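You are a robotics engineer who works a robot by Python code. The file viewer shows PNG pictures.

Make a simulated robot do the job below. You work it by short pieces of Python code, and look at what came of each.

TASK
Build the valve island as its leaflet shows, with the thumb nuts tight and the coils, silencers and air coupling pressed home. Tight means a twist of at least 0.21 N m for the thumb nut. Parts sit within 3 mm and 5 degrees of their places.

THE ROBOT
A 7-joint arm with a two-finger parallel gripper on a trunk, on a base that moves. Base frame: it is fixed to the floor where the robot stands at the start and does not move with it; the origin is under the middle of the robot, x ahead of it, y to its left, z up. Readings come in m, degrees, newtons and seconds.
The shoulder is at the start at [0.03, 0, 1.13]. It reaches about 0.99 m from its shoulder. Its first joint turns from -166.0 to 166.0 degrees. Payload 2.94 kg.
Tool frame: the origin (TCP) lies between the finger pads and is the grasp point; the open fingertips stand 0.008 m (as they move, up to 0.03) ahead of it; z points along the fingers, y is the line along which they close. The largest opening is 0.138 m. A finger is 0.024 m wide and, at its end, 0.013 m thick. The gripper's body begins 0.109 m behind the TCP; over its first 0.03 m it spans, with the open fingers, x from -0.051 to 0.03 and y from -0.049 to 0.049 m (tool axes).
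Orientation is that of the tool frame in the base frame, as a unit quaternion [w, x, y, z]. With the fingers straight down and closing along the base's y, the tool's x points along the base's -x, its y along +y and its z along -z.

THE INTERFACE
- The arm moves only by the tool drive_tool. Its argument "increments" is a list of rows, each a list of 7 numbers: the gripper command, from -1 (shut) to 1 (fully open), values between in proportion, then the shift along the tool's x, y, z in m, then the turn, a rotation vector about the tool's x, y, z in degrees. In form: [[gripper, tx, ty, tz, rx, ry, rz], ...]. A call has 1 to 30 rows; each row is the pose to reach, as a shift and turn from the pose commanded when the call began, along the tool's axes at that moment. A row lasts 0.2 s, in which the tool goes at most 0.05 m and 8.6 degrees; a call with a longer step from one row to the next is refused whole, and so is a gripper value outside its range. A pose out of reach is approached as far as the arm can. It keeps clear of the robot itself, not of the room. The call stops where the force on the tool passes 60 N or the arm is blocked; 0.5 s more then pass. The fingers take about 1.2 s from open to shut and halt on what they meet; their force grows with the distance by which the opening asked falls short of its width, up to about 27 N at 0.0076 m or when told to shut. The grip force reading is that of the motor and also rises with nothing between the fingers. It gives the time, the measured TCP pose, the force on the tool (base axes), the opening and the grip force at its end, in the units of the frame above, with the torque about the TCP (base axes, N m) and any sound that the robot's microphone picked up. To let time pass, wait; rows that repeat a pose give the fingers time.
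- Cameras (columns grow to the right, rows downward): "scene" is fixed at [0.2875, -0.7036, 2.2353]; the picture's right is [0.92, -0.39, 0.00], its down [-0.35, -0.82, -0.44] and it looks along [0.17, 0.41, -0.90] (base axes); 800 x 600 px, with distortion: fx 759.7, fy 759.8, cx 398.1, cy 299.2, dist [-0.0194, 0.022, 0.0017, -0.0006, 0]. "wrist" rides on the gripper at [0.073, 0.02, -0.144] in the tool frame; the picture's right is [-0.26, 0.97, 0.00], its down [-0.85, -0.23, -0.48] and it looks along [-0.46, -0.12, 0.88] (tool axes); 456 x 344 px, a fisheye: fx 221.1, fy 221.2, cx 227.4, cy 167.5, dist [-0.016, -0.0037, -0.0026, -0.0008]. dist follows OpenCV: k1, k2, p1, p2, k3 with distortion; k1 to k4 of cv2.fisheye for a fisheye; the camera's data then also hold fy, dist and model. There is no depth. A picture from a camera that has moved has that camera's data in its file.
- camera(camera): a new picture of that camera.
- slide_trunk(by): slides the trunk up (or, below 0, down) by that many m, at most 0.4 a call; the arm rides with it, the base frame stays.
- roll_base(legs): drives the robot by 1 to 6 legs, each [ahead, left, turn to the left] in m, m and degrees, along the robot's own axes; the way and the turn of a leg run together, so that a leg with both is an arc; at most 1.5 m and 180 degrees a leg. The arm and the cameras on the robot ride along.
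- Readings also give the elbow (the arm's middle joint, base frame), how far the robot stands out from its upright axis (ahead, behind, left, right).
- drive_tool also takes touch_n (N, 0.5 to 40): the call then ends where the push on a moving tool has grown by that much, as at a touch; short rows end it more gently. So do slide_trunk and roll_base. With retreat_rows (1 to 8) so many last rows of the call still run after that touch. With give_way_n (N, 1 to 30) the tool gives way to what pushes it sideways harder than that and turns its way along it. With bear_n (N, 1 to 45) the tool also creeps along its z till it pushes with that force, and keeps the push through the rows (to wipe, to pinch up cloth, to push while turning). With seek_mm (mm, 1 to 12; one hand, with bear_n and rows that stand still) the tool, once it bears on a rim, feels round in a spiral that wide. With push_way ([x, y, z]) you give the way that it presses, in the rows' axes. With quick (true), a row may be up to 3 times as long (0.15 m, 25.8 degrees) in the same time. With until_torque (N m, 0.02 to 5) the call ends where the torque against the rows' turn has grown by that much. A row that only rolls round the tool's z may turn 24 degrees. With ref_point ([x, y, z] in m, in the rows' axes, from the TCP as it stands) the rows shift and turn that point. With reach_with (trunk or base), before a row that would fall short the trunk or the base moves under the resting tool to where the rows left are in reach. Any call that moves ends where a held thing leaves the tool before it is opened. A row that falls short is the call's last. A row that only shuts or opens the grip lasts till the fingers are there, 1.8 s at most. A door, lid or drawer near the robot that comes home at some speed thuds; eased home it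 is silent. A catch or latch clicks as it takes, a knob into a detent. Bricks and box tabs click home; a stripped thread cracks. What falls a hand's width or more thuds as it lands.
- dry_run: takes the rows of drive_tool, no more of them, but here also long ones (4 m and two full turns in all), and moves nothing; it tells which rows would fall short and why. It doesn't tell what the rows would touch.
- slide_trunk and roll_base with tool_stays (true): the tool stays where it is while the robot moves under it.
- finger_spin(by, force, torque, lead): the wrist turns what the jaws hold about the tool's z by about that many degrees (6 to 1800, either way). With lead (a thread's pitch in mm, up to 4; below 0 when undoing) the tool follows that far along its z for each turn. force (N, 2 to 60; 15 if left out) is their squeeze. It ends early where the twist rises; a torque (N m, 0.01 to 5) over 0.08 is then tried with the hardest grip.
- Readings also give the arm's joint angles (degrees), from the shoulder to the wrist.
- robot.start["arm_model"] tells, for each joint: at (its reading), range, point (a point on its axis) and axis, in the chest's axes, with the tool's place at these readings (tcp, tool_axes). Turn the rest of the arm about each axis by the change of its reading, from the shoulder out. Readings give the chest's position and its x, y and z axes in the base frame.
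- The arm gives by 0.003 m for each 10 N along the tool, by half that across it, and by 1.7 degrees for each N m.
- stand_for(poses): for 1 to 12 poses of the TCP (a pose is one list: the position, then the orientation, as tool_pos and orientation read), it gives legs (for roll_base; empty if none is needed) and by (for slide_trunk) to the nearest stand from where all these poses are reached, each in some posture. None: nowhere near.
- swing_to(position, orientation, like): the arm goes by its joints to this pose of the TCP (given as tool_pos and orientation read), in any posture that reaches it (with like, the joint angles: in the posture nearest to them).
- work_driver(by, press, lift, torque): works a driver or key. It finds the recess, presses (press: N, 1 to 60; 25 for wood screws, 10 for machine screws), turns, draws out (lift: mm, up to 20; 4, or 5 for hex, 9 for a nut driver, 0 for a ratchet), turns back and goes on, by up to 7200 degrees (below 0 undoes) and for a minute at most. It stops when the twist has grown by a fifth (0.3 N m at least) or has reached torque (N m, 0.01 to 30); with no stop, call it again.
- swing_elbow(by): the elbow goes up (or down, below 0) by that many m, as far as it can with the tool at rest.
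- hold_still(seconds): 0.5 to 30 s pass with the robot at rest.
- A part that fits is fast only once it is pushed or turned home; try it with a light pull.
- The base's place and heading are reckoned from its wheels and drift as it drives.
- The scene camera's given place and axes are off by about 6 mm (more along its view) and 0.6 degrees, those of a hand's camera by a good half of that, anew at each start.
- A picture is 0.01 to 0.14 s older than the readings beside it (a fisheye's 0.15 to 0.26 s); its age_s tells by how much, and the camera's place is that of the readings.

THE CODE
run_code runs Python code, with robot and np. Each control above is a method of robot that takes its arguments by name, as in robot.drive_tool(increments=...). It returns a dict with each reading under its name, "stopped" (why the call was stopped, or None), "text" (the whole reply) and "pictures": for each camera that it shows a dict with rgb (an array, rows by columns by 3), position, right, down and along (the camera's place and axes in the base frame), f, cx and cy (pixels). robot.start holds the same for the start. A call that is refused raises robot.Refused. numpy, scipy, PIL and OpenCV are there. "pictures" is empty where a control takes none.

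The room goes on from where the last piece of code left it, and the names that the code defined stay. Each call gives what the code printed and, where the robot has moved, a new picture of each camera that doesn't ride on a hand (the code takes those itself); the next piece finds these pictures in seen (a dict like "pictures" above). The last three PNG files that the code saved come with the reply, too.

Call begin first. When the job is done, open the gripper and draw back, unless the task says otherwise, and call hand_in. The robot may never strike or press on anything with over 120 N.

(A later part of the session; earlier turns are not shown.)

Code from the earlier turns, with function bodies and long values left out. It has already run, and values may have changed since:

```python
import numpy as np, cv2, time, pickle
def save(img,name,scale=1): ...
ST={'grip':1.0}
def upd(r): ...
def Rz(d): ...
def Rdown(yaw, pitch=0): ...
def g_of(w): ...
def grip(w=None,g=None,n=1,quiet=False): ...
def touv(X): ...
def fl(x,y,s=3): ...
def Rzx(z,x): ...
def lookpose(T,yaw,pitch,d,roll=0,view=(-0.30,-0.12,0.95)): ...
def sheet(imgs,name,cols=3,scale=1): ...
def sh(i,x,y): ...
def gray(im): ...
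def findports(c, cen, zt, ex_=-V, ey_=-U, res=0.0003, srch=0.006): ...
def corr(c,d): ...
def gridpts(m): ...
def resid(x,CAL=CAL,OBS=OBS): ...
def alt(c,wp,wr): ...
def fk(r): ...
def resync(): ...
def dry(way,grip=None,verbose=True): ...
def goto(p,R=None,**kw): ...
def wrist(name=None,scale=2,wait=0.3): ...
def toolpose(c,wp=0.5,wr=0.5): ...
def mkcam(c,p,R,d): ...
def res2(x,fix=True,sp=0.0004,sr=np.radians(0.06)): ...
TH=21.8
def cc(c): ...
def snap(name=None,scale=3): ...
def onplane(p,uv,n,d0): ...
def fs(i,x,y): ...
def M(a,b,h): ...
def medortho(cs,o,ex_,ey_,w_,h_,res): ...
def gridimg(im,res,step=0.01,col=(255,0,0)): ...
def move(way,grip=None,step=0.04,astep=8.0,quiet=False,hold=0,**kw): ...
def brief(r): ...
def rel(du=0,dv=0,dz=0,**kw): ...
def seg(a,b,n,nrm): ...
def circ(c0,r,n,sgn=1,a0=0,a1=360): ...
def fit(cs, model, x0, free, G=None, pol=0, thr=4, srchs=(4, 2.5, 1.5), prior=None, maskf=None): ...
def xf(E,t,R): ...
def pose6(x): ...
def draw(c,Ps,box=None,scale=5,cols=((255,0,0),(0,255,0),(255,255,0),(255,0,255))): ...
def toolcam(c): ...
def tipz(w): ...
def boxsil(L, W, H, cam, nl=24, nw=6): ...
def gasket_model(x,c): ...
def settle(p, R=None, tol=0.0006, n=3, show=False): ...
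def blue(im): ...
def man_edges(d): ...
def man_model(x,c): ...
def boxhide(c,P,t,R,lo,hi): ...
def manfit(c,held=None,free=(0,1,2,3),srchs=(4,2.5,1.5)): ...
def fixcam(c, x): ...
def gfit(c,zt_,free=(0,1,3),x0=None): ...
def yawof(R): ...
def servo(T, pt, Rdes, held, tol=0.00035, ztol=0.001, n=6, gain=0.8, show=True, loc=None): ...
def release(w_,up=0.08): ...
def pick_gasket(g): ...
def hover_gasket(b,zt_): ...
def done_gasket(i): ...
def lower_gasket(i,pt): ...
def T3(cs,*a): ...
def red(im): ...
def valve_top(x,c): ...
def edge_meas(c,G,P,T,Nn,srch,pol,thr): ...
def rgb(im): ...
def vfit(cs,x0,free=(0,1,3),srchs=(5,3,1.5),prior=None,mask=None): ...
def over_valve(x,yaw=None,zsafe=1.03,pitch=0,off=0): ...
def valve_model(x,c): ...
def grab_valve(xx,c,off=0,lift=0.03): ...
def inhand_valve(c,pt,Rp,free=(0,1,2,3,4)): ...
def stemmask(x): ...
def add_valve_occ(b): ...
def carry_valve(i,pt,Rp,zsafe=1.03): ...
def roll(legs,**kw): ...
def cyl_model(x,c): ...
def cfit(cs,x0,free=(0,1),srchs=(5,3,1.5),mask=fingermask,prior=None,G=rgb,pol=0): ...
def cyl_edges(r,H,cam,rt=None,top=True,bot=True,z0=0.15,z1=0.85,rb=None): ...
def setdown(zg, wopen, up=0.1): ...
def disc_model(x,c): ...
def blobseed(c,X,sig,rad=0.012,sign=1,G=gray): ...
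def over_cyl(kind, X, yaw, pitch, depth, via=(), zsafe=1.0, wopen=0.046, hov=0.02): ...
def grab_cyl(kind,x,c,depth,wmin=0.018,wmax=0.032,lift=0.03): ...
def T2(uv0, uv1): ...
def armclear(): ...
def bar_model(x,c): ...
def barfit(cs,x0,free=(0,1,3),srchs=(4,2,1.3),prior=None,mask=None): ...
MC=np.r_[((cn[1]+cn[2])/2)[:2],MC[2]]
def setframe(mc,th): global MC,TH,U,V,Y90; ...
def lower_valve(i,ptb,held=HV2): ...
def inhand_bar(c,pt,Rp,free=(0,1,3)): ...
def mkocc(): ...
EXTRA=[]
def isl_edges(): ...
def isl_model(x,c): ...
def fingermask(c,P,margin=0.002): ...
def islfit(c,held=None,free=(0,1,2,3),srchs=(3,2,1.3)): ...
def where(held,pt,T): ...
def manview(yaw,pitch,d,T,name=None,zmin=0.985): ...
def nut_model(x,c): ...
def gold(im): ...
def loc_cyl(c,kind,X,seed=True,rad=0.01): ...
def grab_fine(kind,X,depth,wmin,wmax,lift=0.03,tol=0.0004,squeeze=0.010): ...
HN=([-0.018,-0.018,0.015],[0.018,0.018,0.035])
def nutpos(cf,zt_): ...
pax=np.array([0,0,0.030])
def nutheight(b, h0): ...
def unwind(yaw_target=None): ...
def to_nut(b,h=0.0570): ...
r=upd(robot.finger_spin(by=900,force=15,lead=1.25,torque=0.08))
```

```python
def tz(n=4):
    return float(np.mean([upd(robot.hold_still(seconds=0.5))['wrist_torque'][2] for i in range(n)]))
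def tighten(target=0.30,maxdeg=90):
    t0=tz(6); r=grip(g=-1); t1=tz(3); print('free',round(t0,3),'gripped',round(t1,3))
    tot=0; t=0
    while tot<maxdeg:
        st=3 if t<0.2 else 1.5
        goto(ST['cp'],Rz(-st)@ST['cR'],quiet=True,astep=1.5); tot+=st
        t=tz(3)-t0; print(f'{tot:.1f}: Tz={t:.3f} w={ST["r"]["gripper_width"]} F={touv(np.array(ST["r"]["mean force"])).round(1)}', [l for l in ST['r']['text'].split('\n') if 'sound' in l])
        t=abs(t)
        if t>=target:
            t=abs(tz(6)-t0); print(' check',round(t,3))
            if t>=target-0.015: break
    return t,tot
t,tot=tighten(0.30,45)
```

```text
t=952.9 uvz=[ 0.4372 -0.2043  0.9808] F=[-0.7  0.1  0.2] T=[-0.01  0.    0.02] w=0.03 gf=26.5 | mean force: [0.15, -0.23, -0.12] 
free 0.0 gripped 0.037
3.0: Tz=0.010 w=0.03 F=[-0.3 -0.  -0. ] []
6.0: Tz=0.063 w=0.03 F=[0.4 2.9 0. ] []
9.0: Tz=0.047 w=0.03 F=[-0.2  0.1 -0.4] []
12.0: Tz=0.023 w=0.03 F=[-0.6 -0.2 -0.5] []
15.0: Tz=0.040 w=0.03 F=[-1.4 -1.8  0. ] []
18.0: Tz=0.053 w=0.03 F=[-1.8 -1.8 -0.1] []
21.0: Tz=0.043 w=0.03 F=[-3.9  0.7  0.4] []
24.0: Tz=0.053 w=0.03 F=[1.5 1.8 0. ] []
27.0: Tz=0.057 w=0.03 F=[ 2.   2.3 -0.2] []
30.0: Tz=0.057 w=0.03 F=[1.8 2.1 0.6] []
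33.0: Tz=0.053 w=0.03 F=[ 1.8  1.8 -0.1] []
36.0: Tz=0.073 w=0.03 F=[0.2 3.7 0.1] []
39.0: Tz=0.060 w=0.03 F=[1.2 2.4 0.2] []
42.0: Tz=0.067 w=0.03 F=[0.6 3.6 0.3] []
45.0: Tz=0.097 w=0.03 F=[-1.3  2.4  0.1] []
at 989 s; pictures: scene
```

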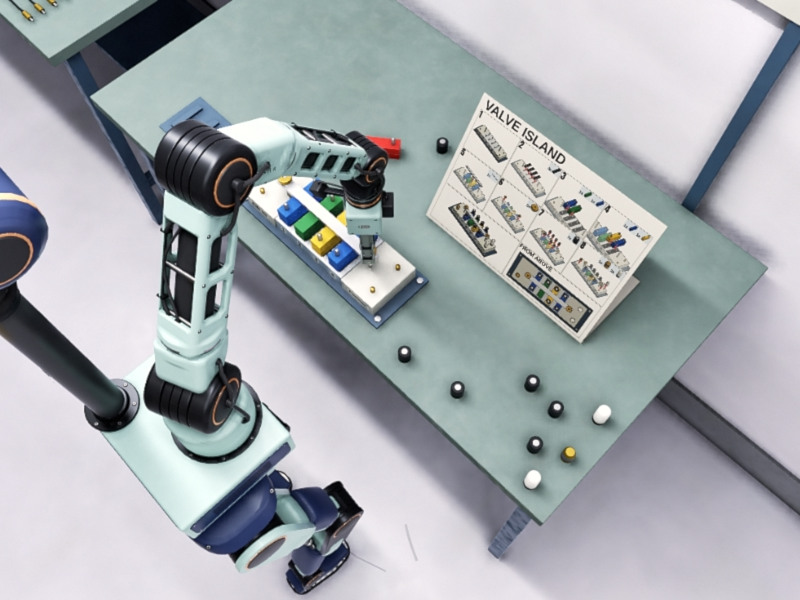

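```python
def tighten2(target,maxdeg,t0=0.0,big=8):
    tot=0; t=0
    while tot<maxdeg:
        st=big if t<target-0.08 else 4
        goto(ST['cp'],Rz(-st)@ST['cR'],quiet=True,astep=2); tot+=st
        t=tz(3)-t0; print(f'{tot:.1f}: Tz={t:.3f} w={ST["r"]["gripper_width"]} F={touv(np.array(ST["r"]["mean force"])).round(1)}', [l for l in ST['r']['text'].split('\n') if 'sound' in l])
        if t>=target:
            t=tz(6)-t0; print(' check',round(t,3))
            if t>=target-0.015: break
    return t,tot
t,tot=tighten2(0.30,120); print(ST['r']['joint angles'])
```

```text
8.0: Tz=0.060 w=0.03 F=[ 0.2 -0.1  0. ] []
16.0: Tz=0.007 w=0.0296 F=[1.  2.9 0.3] []
24.0: Tz=-0.040 w=0.028 F=[ 1.6 -2.  -3.2] []
32.0: Tz=0.080 w=0.0276 F=[ 1.7 -2.4 -0.1] []
40.0: Tz=0.047 w=0.0276 F=[ 1.1 -2.5  0. ] []
48.0: Tz=0.087 w=0.0276 F=[ 2.1 -2.6 -2.5] []
56.0: Tz=0.073 w=0.0276 F=[ 1.1 -2.8 -0.5] []
64.0: Tz=0.097 w=0.0276 F=[ 1.7 -2.9 -0. ] []
72.0: Tz=0.117 w=0.0276 F=[ 1.2 -2.2  0.1] []
80.0: Tz=0.083 w=0.0276 F=[ 1.5 -2.3 -0.1] []
88.0: Tz=0.077 w=0.0276 F=[ 1.8 -3.1 -3.7] []
96.0: Tz=0.083 w=0.0276 F=[ 1.5 -3.3 -0. ] []
104.0: Tz=0.103 w=0.0276 F=[ 1.6 -2.7 -0.5] []
112.0: Tz=0.077 w=0.0276 F=[ 4.7 -2.8 -0.2] []
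120.0: Tz=0.120 w=0.0276 F=[ 1.8 -3.2 -0.8] []
[-46.5, 29.7, -41.4, 116.4, 28.2, 43.9, 151.5]
at 1029 s; pictures: scene
```

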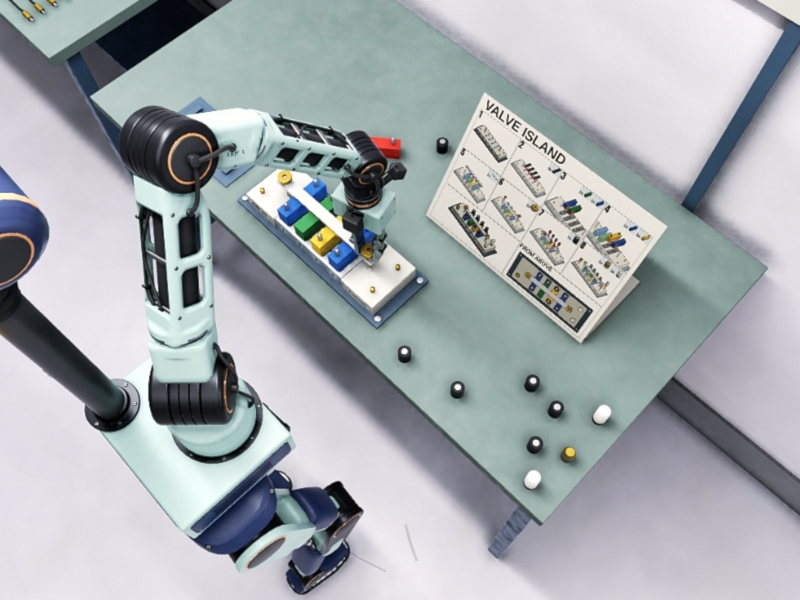

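```python
import inspect
grip(0.043); unwind()
cf=servo(M(0,-0.122,0.057),pax,Rdown(TH),HN,tol=0.0006,ztol=0.001,loc=islfit,n=5)
h,cf,ax=nutheight(-0.122,0.0675)
print(tz(4))
```

```text
t=1030.6 uvz=[ 0.4379 -0.2038  0.98  ] F=[-0.1 -0.8  1.1] T=[ 0.    0.   -0.01] w=0.043 gf=0.2 | mean force: [0.54, -0.24, -0.35] 
j7 151.4 -> 9.4
 e [-0.35 -0.67  1.62] rot [-0.15 -0.19 -0.08] fit [ 0.4 -0.7  1.3] 161 0.17
 e [ 0.55 -1.45  0.52] rot [-0.09 -0.18 -0.01] fit [-0.2 -0.7  1. ] 161 0.2
 e [-0.24  0.79  0.38] rot [-0.08 -0.16  0.01] fit [ 0.2  0.3 -0.2] 164 0.2
 e [-0.27  0.65  0.56] rot [-0.08 -0.16 -0.01] fit [0.2 0.2 0. ] 165 0.18
 e [-0.3   0.78 -0.49] rot [-0.15 -0.19 -0.02] fit [0.2 0.4 0.5] 163 0.15
nut top h 67.55 side [0.04 0.2  0.  ] tips [ 0.33 -0.75 57.39] yaw 0.0
8.673617379884035e-19
at 1041 s; pictures: scene, o0.png
```

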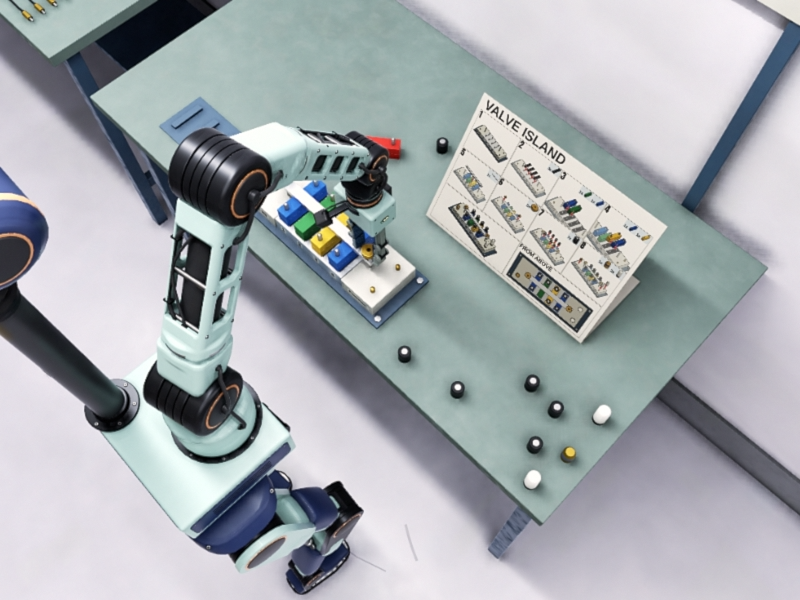

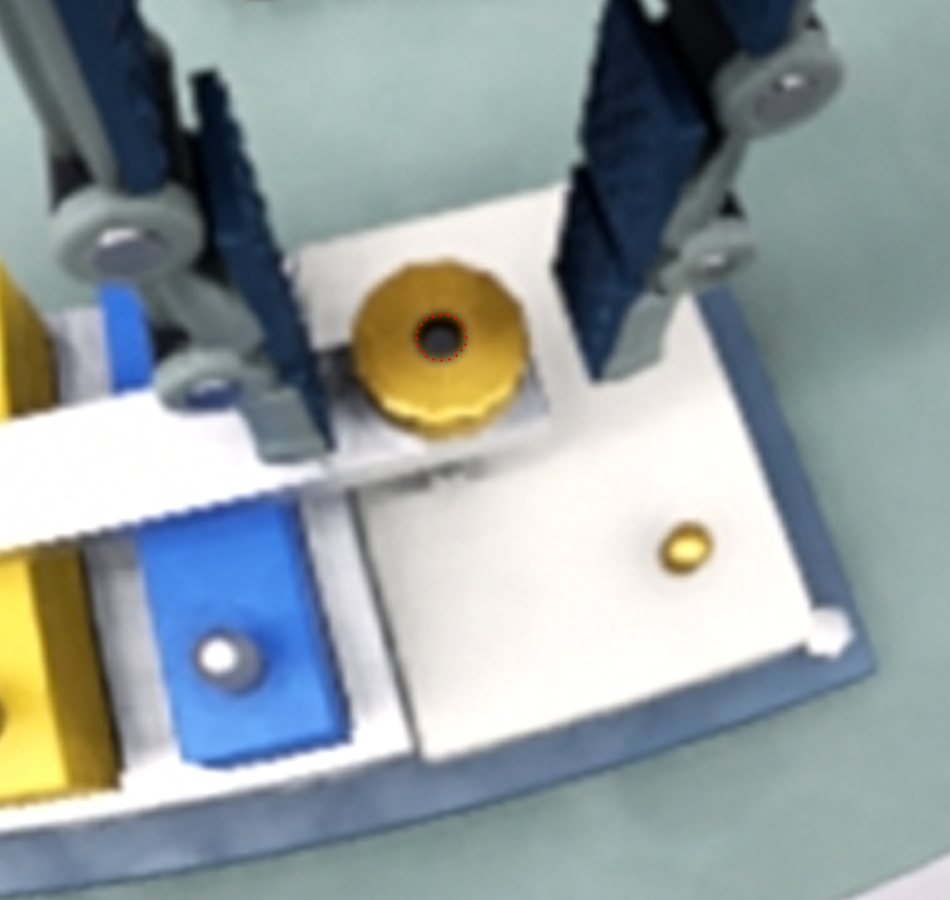

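```python
r=robot.finger_spin(by=540,force=20,lead=1.25,torque=0.29)
print(r['text']); upd(r); resync()
```

```text
time_s: 1054.8
tool_pos: [0.4836, -0.0161, 0.9813]
orientation: [-0.001, 0.402, 0.916, 0.002]
wrist_force: [-0.1, -0.5, 0.1]
mean force: [-0.07, 0.02, 0.15]
wrist_torque: [0.0, 0.01, 0.03]
gripper_width: 0.0453
grasp_force: 0.0
joint angles: [-27.4, 24.6, -18.2, 116.3, 11.9, 40.7, 70.8]
elbow: [0.2559, -0.1292, 1.4967]
trunk travel left (down, up): [-0.403, 0.05]
robot x, y, heading: [0.1016, -0.2651, 21.8]
stands out: [0.503, 0.283, 0.283, 0.283]
chest position: [0.0998, -0.2669, 1.1825]
chest axes: [[0.9282, 0.372, 0.0], [-0.372, 0.9282, 0.0], [0.0, 0.0, 1.0]]
fingers rolled: 63.0
strokes: 3
stopped: the twist at the wrist rose to the torque asked for
at 1055 s; pictures: scene
```

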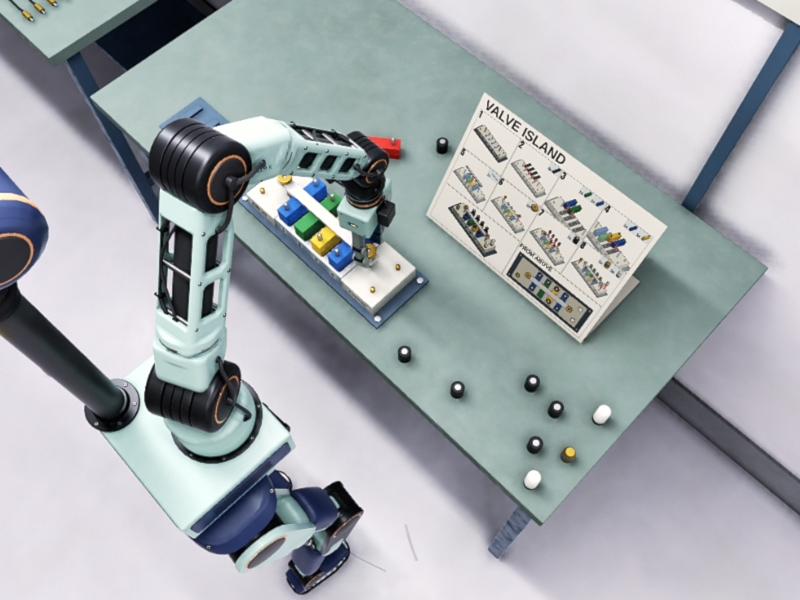

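```python
unwind()
h,cf,ax=nutheight(-0.122,0.0675)
cf=to_nut(0.122)
h,cf,ax=nutheight(0.122,0.0675)
```

```text
j7 70.8 -> 9.6
nut top h 67.41 side [0.04 0.21 0.  ] tips [ 0.74 -1.37 56.69] yaw -0.2
 e [ -0.9    0.57 -18.66] rot [-0.    0.21  0.24] fit [ 0.2 -0.1  0.9] 162 0.19
 e [ 0.08 -0.21 -3.34] rot [-0.04 -0.25 -0.17] fit [-0.7 -0.8  0.6] 163 0.2
 e [-0.26  0.09 -0.73] rot [-0.03 -0.22 -0.18] fit [-0.1 -0.2  0.1] 166 0.21
nut top h 67.55 side [0. 0. 0.] tips [ 0.29 -0.1  57.77] yaw 0.2
at 1065 s; pictures: scene, o0.png
```

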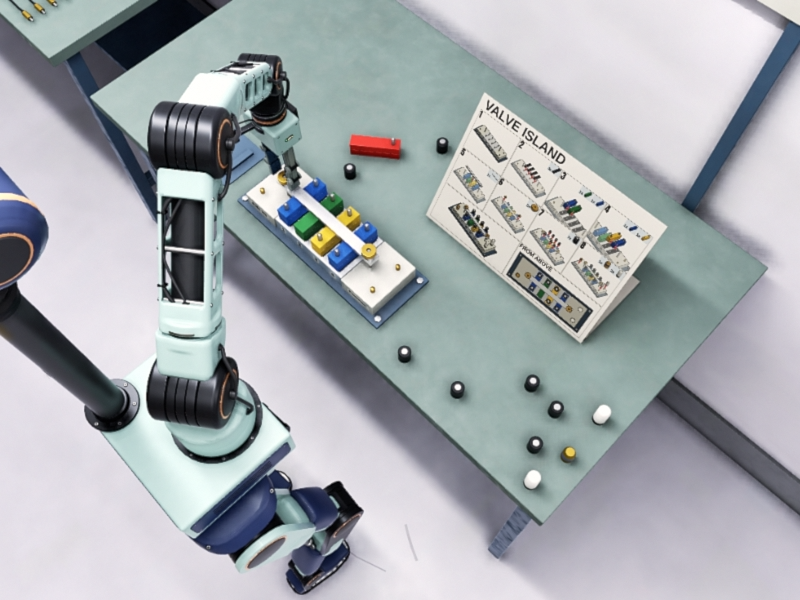

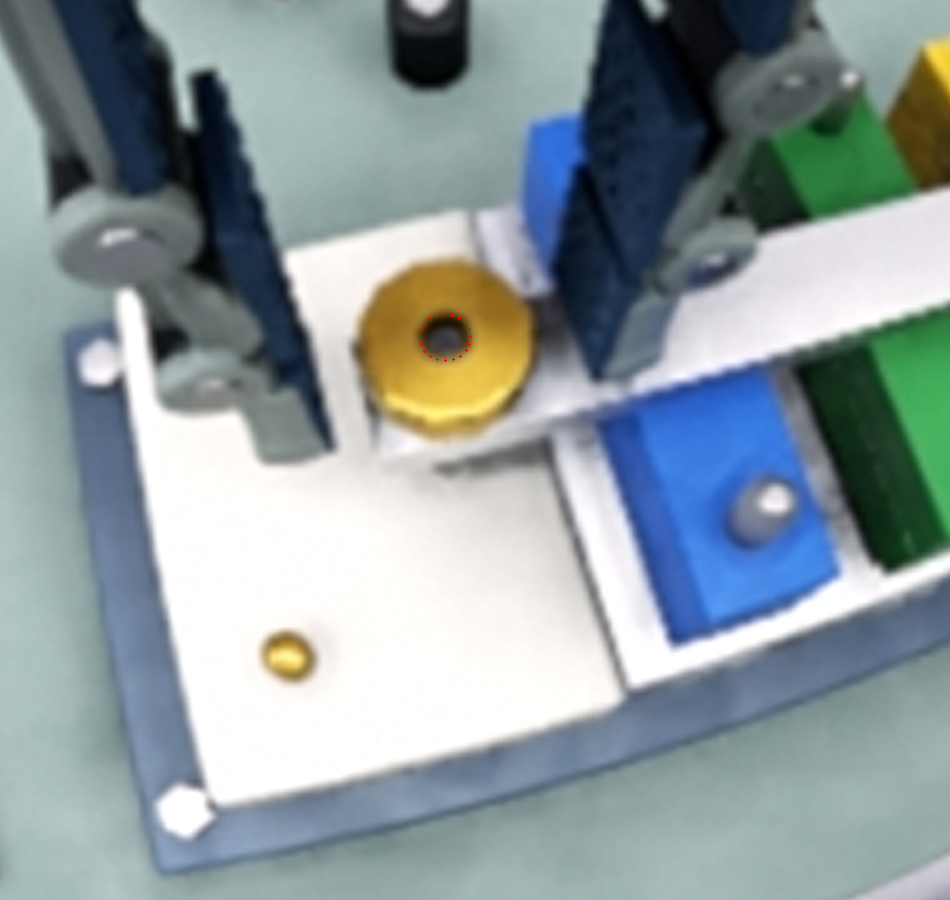

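```python
rel(dz=-0.001,quiet=True)
r=robot.finger_spin(by=540,force=20,lead=1.25,torque=0.29)
print(r['text']); upd(r); resync()
unwind()
h,cf,ax=nutheight(0.122,0.0675)
```

```text
time_s: 1075.9
tool_pos: [0.3857, 0.2093, 0.9805]
orientation: [-0.002, -0.004, 1.0, 0.001]
wrist_force: [0.0, 0.0, 0.1]
mean force: [0.0, 0.05, -0.03]
wrist_torque: [0.01, -0.02, -0.03]
gripper_width: 0.0439
grasp_force: 0.1
joint angles: [-40.8, 36.4, -2.4, 93.7, 2.1, 50.0, 58.8]
elbow: [0.2434, -0.0414, 1.452]
trunk travel left (down, up): [-0.403, 0.05]
robot x, y, heading: [0.1016, -0.2651, 21.8]
stands out: [0.495, 0.283, 0.402, 0.283]
chest position: [0.0998, -0.2669, 1.1825]
chest axes: [[0.9282, 0.372, 0.0], [-0.372, 0.9282, 0.0], [0.0, 0.0, 1.0]]
fingers rolled: 17.0
strokes: 2
stopped: the twist at the wrist rose to the torque asked for
j7 58.8 -> 39.3
nut top h 67.47 side [-0.   -0.01  0.  ] tips [-0.03  0.43 55.68] yaw -0.0
at 1077 s; pictures: scene, o0.png
```

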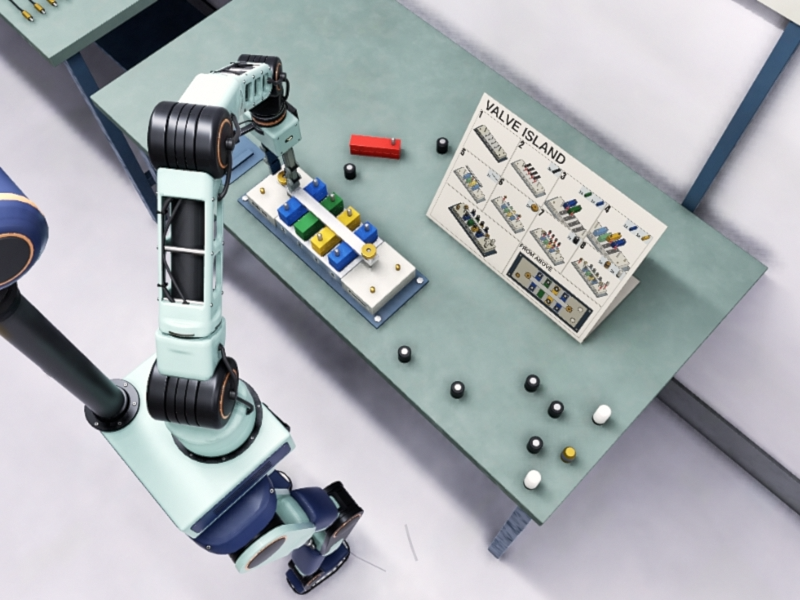

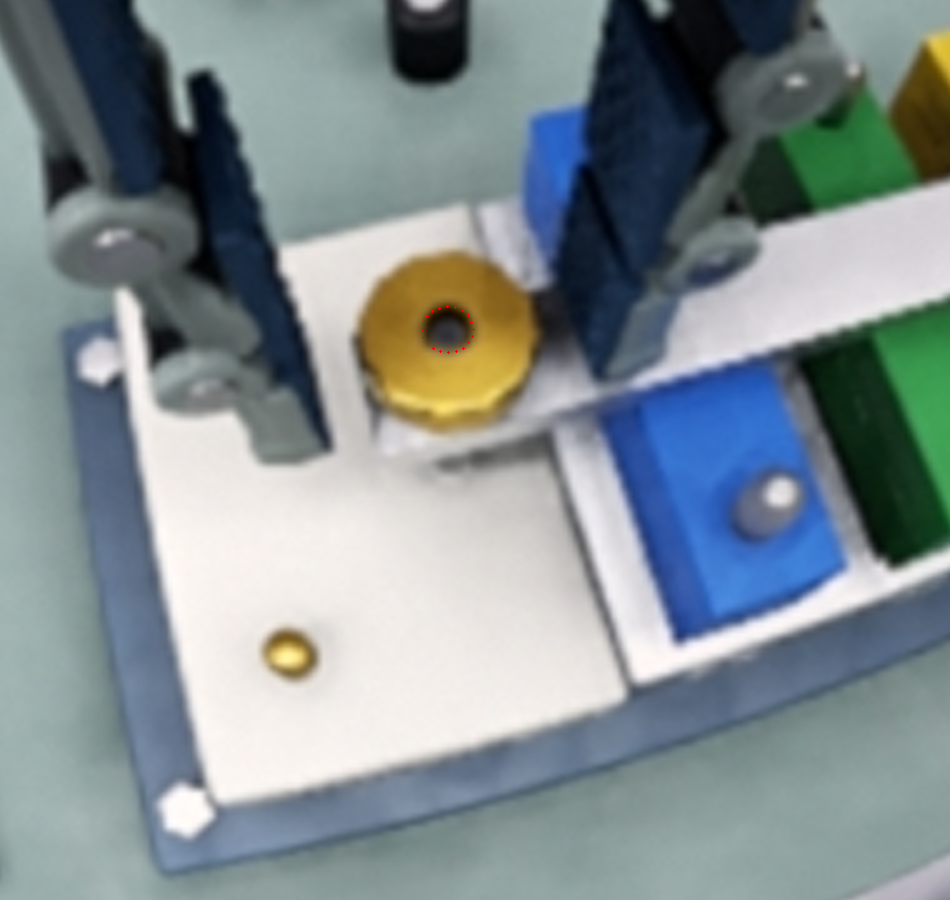

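```python
def verify_nut(target=0.28,maxdeg=40,st=2.0):
    t0=tz(6); print('zero',round(t0,3))
    grip(g=-1); print('gripped',round(tz(4),3))
    tot=0
    while tot<maxdeg:
        goto(ST['cp'],Rz(-st)@ST['cR'],quiet=True,astep=1); tot+=st
        t=tz(4); print(f'{tot:.1f}: Tz={t:.3f} w={ST["r"]["gripper_width"]} yaw={yawof(ST["R"])-TH:.1f} F={touv(np.array(ST["r"]["mean force"])).round(1)}', [l for l in ST['r']['text'].split('\n') if 'sound' in l])
        if t>=target:
            t=tz(8); print(' check',round(t,3))
            if t>=target-0.015: break
    return t,tot
verify_nut(0.28,16)
```

```text
zero 0.003
t=1081.1 uvz=[0.4358 0.0388 0.9804] F=[-0.3  0.2  0.1] T=[ 0.    0.   -0.02] w=0.0297 gf=27.1 | mean force: [0.06, 0.07, -0.07] 
gripped -0.03
2.0: Tz=0.030 w=0.0297 yaw=-1.9 F=[-1.1 -0.6 -3.8] []
4.0: Tz=-0.040 w=0.0294 yaw=-3.9 F=[-0.7 -1.5 -3.2] []
6.0: Tz=-0.022 w=0.0294 yaw=-5.8 F=[-0.4 -0.7 -3.1] []
8.0: Tz=-0.053 w=0.0289 yaw=-8.2 F=[ 0.8 -2.2 -2.9] []
10.0: Tz=-0.103 w=0.0286 yaw=-10.3 F=[ 0.3 -1.1 -2.6] []
12.0: Tz=-0.058 w=0.028 yaw=-12.1 F=[ 1.1 -2.7 -2.2] []
14.0: Tz=0.092 w=0.0277 yaw=-13.6 F=[-0.3 -4.5 -2.5] []
16.0: Tz=0.118 w=0.028 yaw=-15.9 F=[ 0.7 -3.  -1.1] []
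at 1106 s; pictures: scene
```

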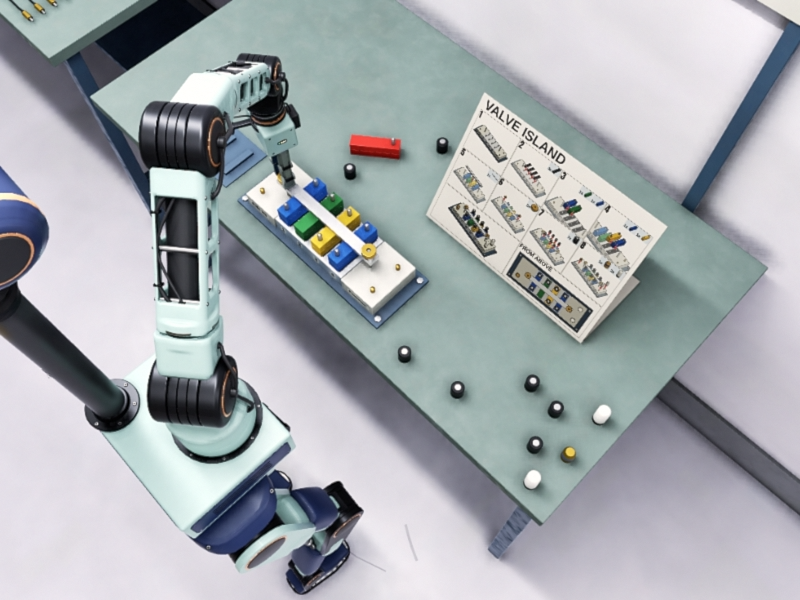

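```python
def turn_more(target=0.28,maxdeg=10,st=1.5):
    tot=0
    while tot<maxdeg:
        r=goto(ST['cp'],Rz(-st)@ST['cR'],quiet=True,astep=1); tot+=st
        t1=ST['r']['wrist_torque'][2]
        t=tz(3); print(f'{tot:.1f}: T1={t1} Tz={t:.3f} w={ST["r"]["gripper_width"]} yaw={yawof(ST["R"])-TH:.1f} F={touv(np.array(ST["r"]["mean force"])).round(1)}', [l for l in ST['r']['text'].split('\n') if 'sound' in l])
        if t>=target:
            t=tz(8); print(' check',round(t,3))
            if t>=target-0.015: break
    return t,tot
turn_more(0.28,9)
```

```text
1.5: T1=0.29 Tz=0.127 w=0.028 yaw=-17.5 F=[-0.9 -3.1 -0.6] []
3.0: T1=0.34 Tz=0.137 w=0.028 yaw=-19.2 F=[ 0.5 -3.4  0.1] []
4.5: T1=0.31 Tz=0.137 w=0.028 yaw=-20.5 F=[ 0.6 -2.7  0.1] []
6.0: T1=0.3 Tz=0.150 w=0.028 yaw=-21.9 F=[-0.  -0.6  0.1] []
7.5: T1=0.3 Tz=0.150 w=0.028 yaw=-23.5 F=[-1.1 -0.  -1.3] []
9.0: T1=0.3 Tz=0.143 w=0.028 yaw=-25.1 F=[-0.2 -0.4 -1.6] []
at 1119 s; pictures: scene
```

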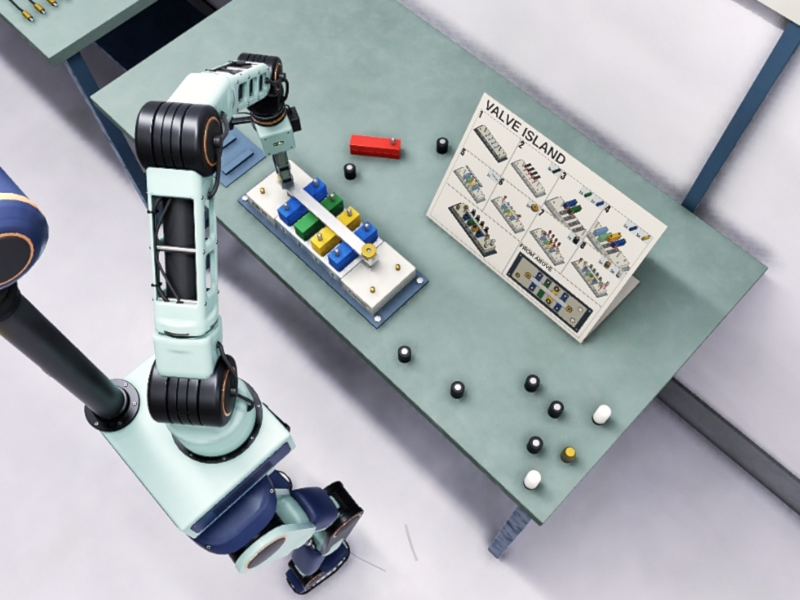

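```python
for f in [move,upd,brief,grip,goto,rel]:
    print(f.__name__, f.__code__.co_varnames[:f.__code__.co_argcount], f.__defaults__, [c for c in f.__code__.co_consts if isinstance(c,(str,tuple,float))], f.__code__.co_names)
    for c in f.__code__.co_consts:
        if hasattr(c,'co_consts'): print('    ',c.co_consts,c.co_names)
print(list(ST['r'].keys()))
grip(0.043); unwind()
h,cf,ax=nutheight(0.122,0.0675)
```

```text
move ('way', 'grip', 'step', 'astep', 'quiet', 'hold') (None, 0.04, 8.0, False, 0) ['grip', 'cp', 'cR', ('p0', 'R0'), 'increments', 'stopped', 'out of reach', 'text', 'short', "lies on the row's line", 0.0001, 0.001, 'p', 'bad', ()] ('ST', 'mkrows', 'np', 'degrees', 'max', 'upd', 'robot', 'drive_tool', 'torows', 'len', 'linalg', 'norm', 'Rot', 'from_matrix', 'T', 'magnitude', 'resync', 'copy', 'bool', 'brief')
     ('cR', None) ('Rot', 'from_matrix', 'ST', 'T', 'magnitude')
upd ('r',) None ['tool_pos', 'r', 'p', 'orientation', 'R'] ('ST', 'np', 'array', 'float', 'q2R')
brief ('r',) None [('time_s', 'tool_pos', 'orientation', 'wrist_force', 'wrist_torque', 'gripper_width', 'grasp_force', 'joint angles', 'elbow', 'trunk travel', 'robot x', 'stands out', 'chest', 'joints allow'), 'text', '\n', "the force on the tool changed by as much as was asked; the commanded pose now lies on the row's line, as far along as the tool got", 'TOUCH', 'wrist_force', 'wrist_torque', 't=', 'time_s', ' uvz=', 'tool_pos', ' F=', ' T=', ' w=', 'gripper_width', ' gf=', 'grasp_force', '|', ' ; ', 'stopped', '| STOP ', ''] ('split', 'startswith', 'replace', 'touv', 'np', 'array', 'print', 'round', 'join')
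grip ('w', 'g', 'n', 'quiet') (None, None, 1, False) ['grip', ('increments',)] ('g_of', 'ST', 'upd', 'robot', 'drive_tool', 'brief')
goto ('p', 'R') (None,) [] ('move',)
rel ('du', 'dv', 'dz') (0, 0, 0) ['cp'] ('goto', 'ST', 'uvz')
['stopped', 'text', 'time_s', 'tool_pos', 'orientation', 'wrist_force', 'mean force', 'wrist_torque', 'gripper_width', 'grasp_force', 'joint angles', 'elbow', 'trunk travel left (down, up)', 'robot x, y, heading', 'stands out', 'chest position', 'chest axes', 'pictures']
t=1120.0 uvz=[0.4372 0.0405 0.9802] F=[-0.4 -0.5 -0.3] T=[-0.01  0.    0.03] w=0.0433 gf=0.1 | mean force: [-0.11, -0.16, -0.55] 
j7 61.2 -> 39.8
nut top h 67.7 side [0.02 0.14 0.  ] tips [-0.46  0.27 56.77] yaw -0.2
at 1121 s; pictures: scene, o0.png
```

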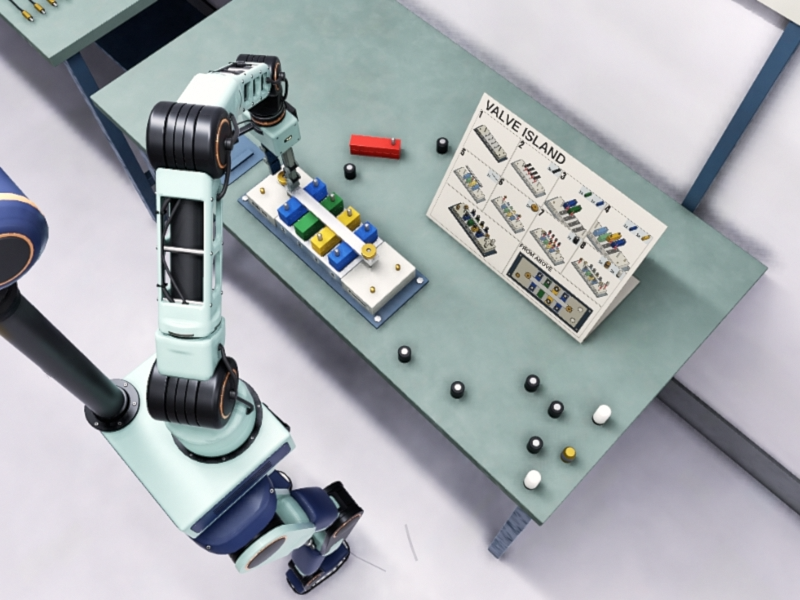

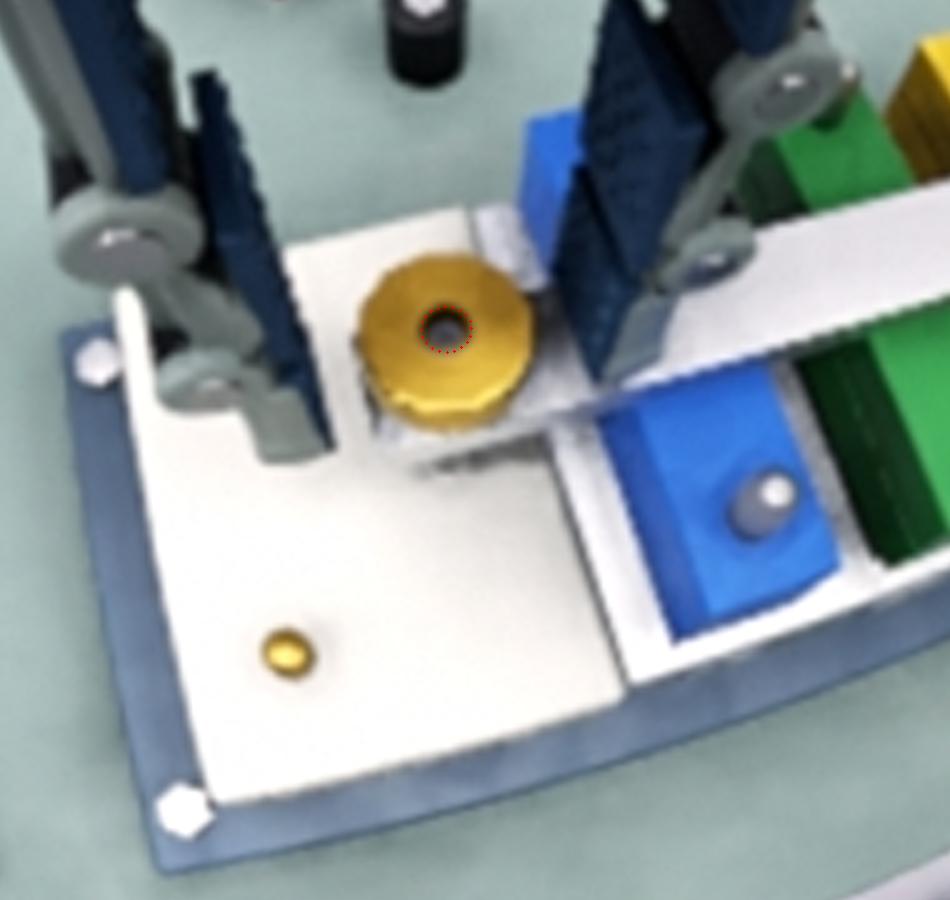

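```python
_upd0=upd
STD=('time_s','tool_pos','orientation','wrist_force','wrist_torque','gripper_width','grasp_force','joint angles','elbow','trunk travel','robot x','stands out','chest','joints allow','mean force','stopped')
LOG=[]
def upd(r):
    for l in r['text'].split('\n'):
        if l.strip() and not l.startswith(STD):
            LOG.append((r.get('time_s'),l))
            if any(k in l.lower() for k in ('sound','heard','click','crack','thud','micro')): print('  SOUND',r.get('time_s'),l)
    return _upd0(r)
cf=to_nut(-0.122,0.0565)
h,cf,ax=nutheight(-0.122,0.0675)
grip(g=-1)
turn_more(0.5,9)
```

```text
e [  0.54   0.95 -19.23] rot [ 0.17  0.06 -0.18] fit [-0.2 -0.3  0.6] 157 0.16
 e [ 0.29 -2.25 -4.83] rot [ 0.21  0.06 -0.23] fit [ 0.3 -0.8  0.8] 163 0.18
 e [ 1.14 -0.25 -0.9 ] rot [-0.51  0.09  0.28] fit [0.7 0.3 0.9] 165 0.18
 e [ 1.18 -0.11  0.16] rot [-0.21 -0.26  0.27] fit [ 0.9 -0.9 -0.2] 162 0.18
 e [-0.39  0.11  0.  ] rot [ 0.17  0.02 -0.24] fit [-0.2 -0.1  0.5] 162 0.19
nut top h 67.67 side [0.03 0.26 0.  ] tips [ 0.37 -0.03 56.44] yaw 0.2
t=1131.4 uvz=[ 0.4371 -0.2043  0.9807] F=[-0.3  1.  -0.4] T=[ 0.04 -0.02  0.  ] w=0.0302 gf=27.3 | mean force: [-0.22, 0.55, 0.23] 
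1.5: T1=0.18 Tz=0.160 w=0.0302 yaw=-1.1 F=[-0.5  0.1 -0.1] []
3.0: T1=0.19 Tz=0.153 w=0.0302 yaw=-2.3 F=[-2.  2.  0.] []
4.5: T1=0.17 Tz=0.143 w=0.0302 yaw=-3.9 F=[0.  0.6 2.5] []
6.0: T1=0.15 Tz=0.080 w=0.0302 yaw=-5.4 F=[1.3 2.  0.2] []
7.5: T1=0.05 Tz=0.043 w=0.0296 yaw=-7.0 F=[0.1 0.5 0.1] []
9.0: T1=0.1 Tz=0.060 w=0.0296 yaw=-8.5 F=[-0.4  0.4  0. ] []
at 1144 s; pictures: scene, o0.png
```

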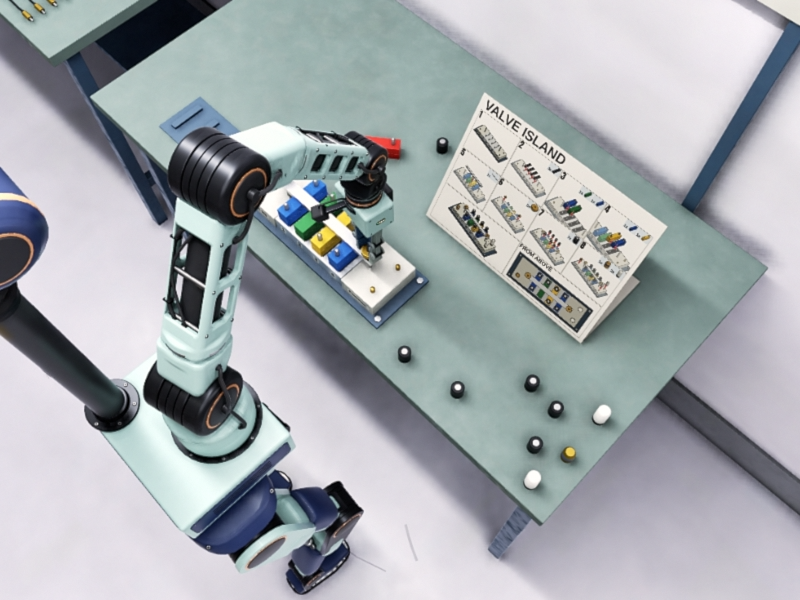

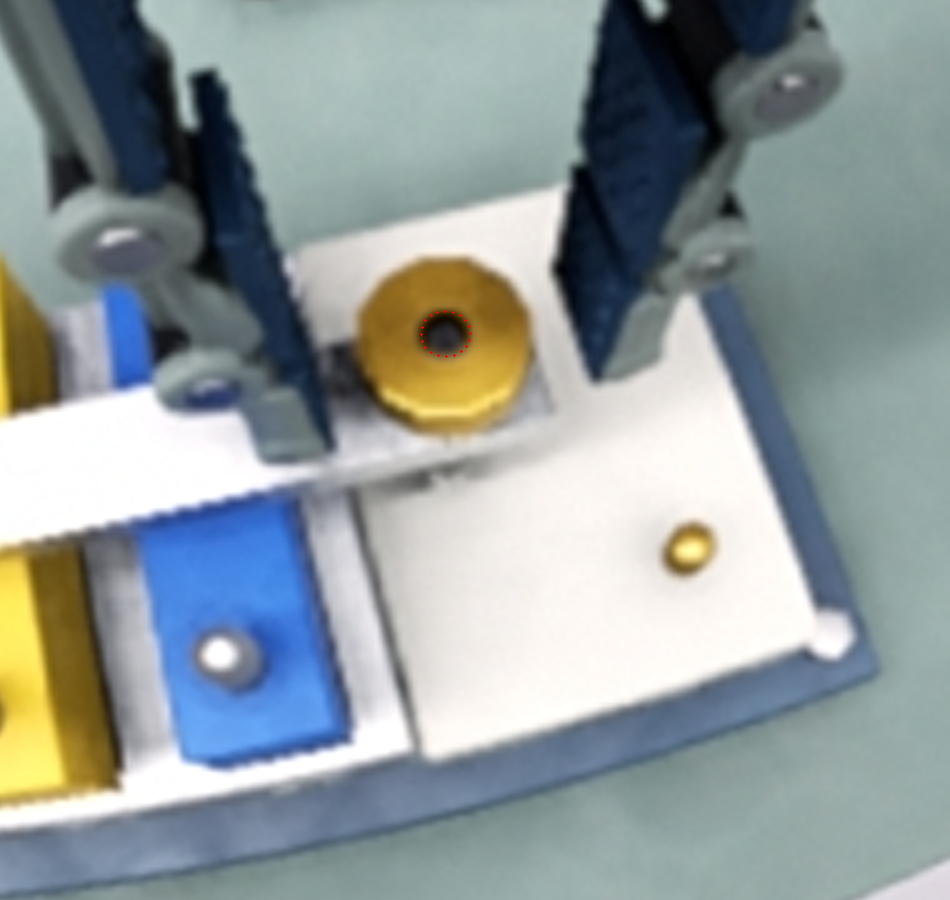

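```python
from PIL import Image
def turn_pics(n,st=2.0,tmax=0.42):
    ims=[]
    for i in range(n):
        goto(ST['cp'],Rz(-st)@ST['cR'],quiet=True,astep=1)
        t1=ST['r']['wrist_torque'][2]; w1=ST['r']['gripper_width']
        ts=[upd(robot.hold_still(seconds=0.5))['wrist_torque'][2] for k in range(3)]
        c=snap(); ims.append(c)
        print(f'T1={t1} then {ts} w={w1},{ST["r"]["gripper_width"]} gf={ST["r"]["grasp_force"]} yaw={yawof(ST["R"])-TH:.1f} F={touv(np.array(ST["r"]["mean force"])).round(1)}')
        if t1>tmax: break
    return ims
ims=turn_pics(12)
def crop(c,box=(190,85,250,145),s=6):
    a=Image.fromarray(np.asarray(c['rgb']).astype(np.uint8)).crop(box).resize(((box[2]-box[0])*s,(box[3]-box[1])*s),Image.BICUBIC); return np.asarray(a)[::-1,::-1]
print(ims[0].keys())
import cv2
def proj_top(c):
    return None
save(draw(ims[-1],[],box=(130,40,320,220),scale=5),'o0.png')
```

```text
T1=0.06 then [0.03, 0.05, 0.02] w=0.0296,0.0296 gf=26.7 yaw=-10.7 F=[-1.2  0.1 -0.2]
T1=-0.02 then [0.01, -0.02, -0.02] w=0.0291,0.0291 gf=27.3 yaw=-12.6 F=[-0.7  0.2 -2.9]
T1=0.0 then [-0.07, -0.06, -0.07] w=0.0291,0.0291 gf=27.1 yaw=-14.9 F=[0.5 0.5 0.2]
T1=-0.1 then [-0.04, -0.04, -0.04] w=0.0289,0.0289 gf=26.7 yaw=-16.6 F=[-1.6  1.7 -0.1]
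T1=-0.13 then [-0.08, -0.12, -0.12] w=0.0285,0.0285 gf=26.8 yaw=-19.0 F=[ 1.2 -2.2  0.1]
T1=-0.01 then [0.02, -0.07, -0.06] w=0.028,0.028 gf=26.9 yaw=-20.6 F=[ 3.3 -0.1 -2.6]
T1=0.26 then [0.19, 0.1, 0.08] w=0.0277,0.0277 gf=26.7 yaw=-22.6 F=[-0.6  0.6  0.2]
T1=0.35 then [0.36, 0.29, 0.32] w=0.0281,0.0281 gf=26.6 yaw=-23.9 F=[-2.  -2.2 -0.4]
T1=0.45 then [0.48, 0.47, 0.42] w=0.0281,0.0281 gf=27.3 yaw=-25.7 F=[ 0.7 -2.8  0. ]
dict_keys(['position', 'right', 'down', 'along', 'f', 'cx', 'cy', 'fy', 'dist', 'model', 'age_s', 'rgb', 'tp', 'tR', 'cp', 'cR', 'r', 'gw', 'id', 'P', 'Rt'])
at 1170 s; pictures: scene, o0.png
```

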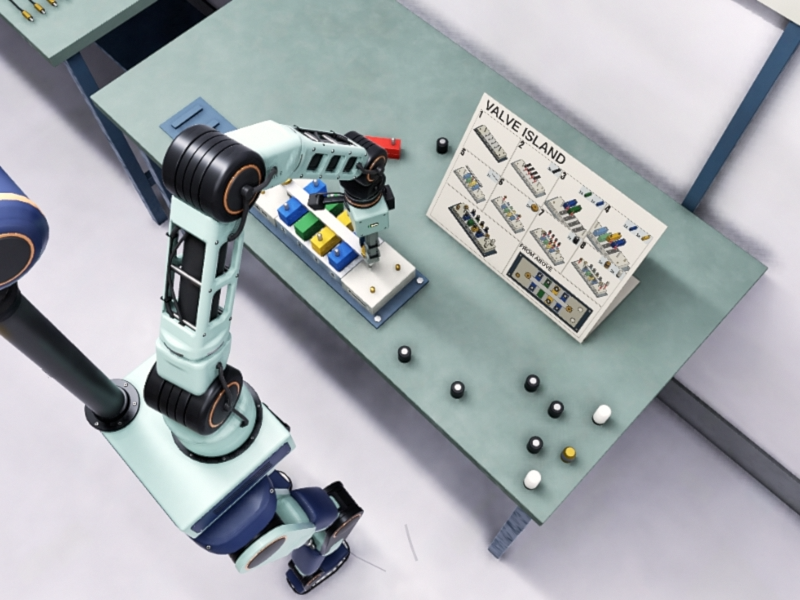

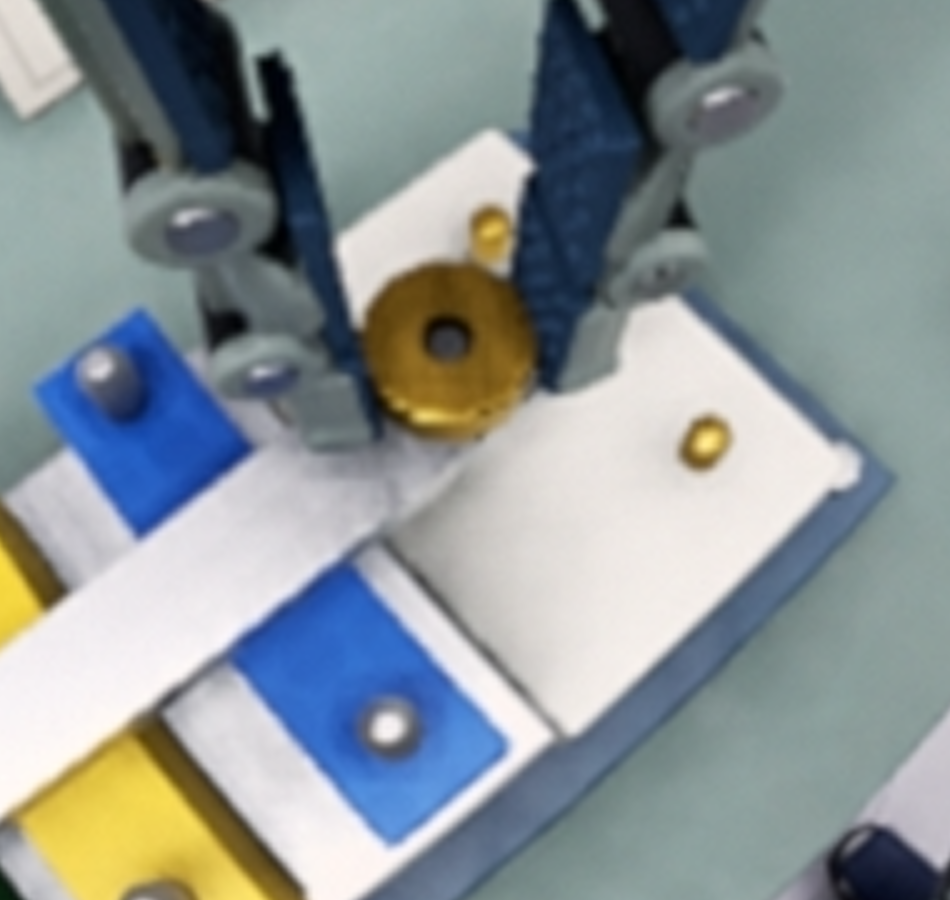

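```python
grip(0.043); unwind()
cf=to_nut(0.122,0.0565)
h,cf,ax=nutheight(0.122,0.0675)
goto(ST['cp'],Rz(20)@ST['cR'],quiet=True)
grip(g=-1)
ims=turn_pics(12,st=3.0,tmax=0.40)
print(LOG[-5:])
```

```text
t=1170.8 uvz=[ 0.4374 -0.2051  0.9812] F=[0.4 0.6 0.1] T=[-0.01  0.    0.  ] w=0.0436 gf=0.0 | mean force: [0.4, -0.5, -0.25] 
j7 34.2 -> 10.1
 e [ -0.24   0.6  -18.21] rot [ 0.06  0.15 -0.01] fit [-0.5  0.4  1.5] 163 0.19
 e [ 0.2  -0.04 -3.98] rot [ 0.02  0.12 -0.02] fit [-0.1 -0.9  1. ] 165 0.2
 e [-0.44  0.66 -1.05] rot [0.04 0.14 0.  ] fit [0.3 0.3 0.8] 166 0.2
 e [ 0.31 -0.03 -0.03] rot [ 0.02  0.11 -0.01] fit [-0.6  0.2  0.4] 164 0.23
nut top h 67.56 side [0.01 0.03 0.  ] tips [-0.3   0.07 56.55] yaw 0.0
t=1181.8 uvz=[0.4366 0.0383 0.9812] F=[ 0.  -1.5 -0.7] T=[ 0.06 -0.05  0.16] w=0.0282 gf=26.8 | mean force: [-0.01, -0.35, -0.08] 
T1=0.35 then [0.18, 0.13, 0.11] w=0.0282,0.0282 gf=26.7 yaw=16.8 F=[ 0.5 -0.5  2.9]
T1=0.36 then [0.26, 0.15, 0.12] w=0.0282,0.0282 gf=27.2 yaw=14.2 F=[0.4 0.  2.3]
T1=0.31 then [0.21, 0.16, 0.08] w=0.0282,0.0282 gf=26.8 yaw=11.3 F=[ 2.  -1.9  2.7]
T1=0.4 then [0.21, 0.14, 0.12] w=0.0282,0.0282 gf=26.9 yaw=8.3 F=[ 1.6 -1.7  2.8]
T1=0.39 then [0.23, 0.15, 0.1] w=0.0282,0.0282 gf=26.7 yaw=5.1 F=[-0.5 -0.2 -0.1]
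T1=0.36 then [0.21, 0.14, 0.12] w=0.0282,0.0282 gf=26.7 yaw=2.0 F=[ 1.8 -1.7  2.2]
T1=0.41 then [0.21, 0.15, 0.09] w=0.0282,0.0282 gf=26.5 yaw=-0.8 F=[ 2.4 -1.8  2.4]
[]
at 1203 s; pictures: scene, o0.png
```

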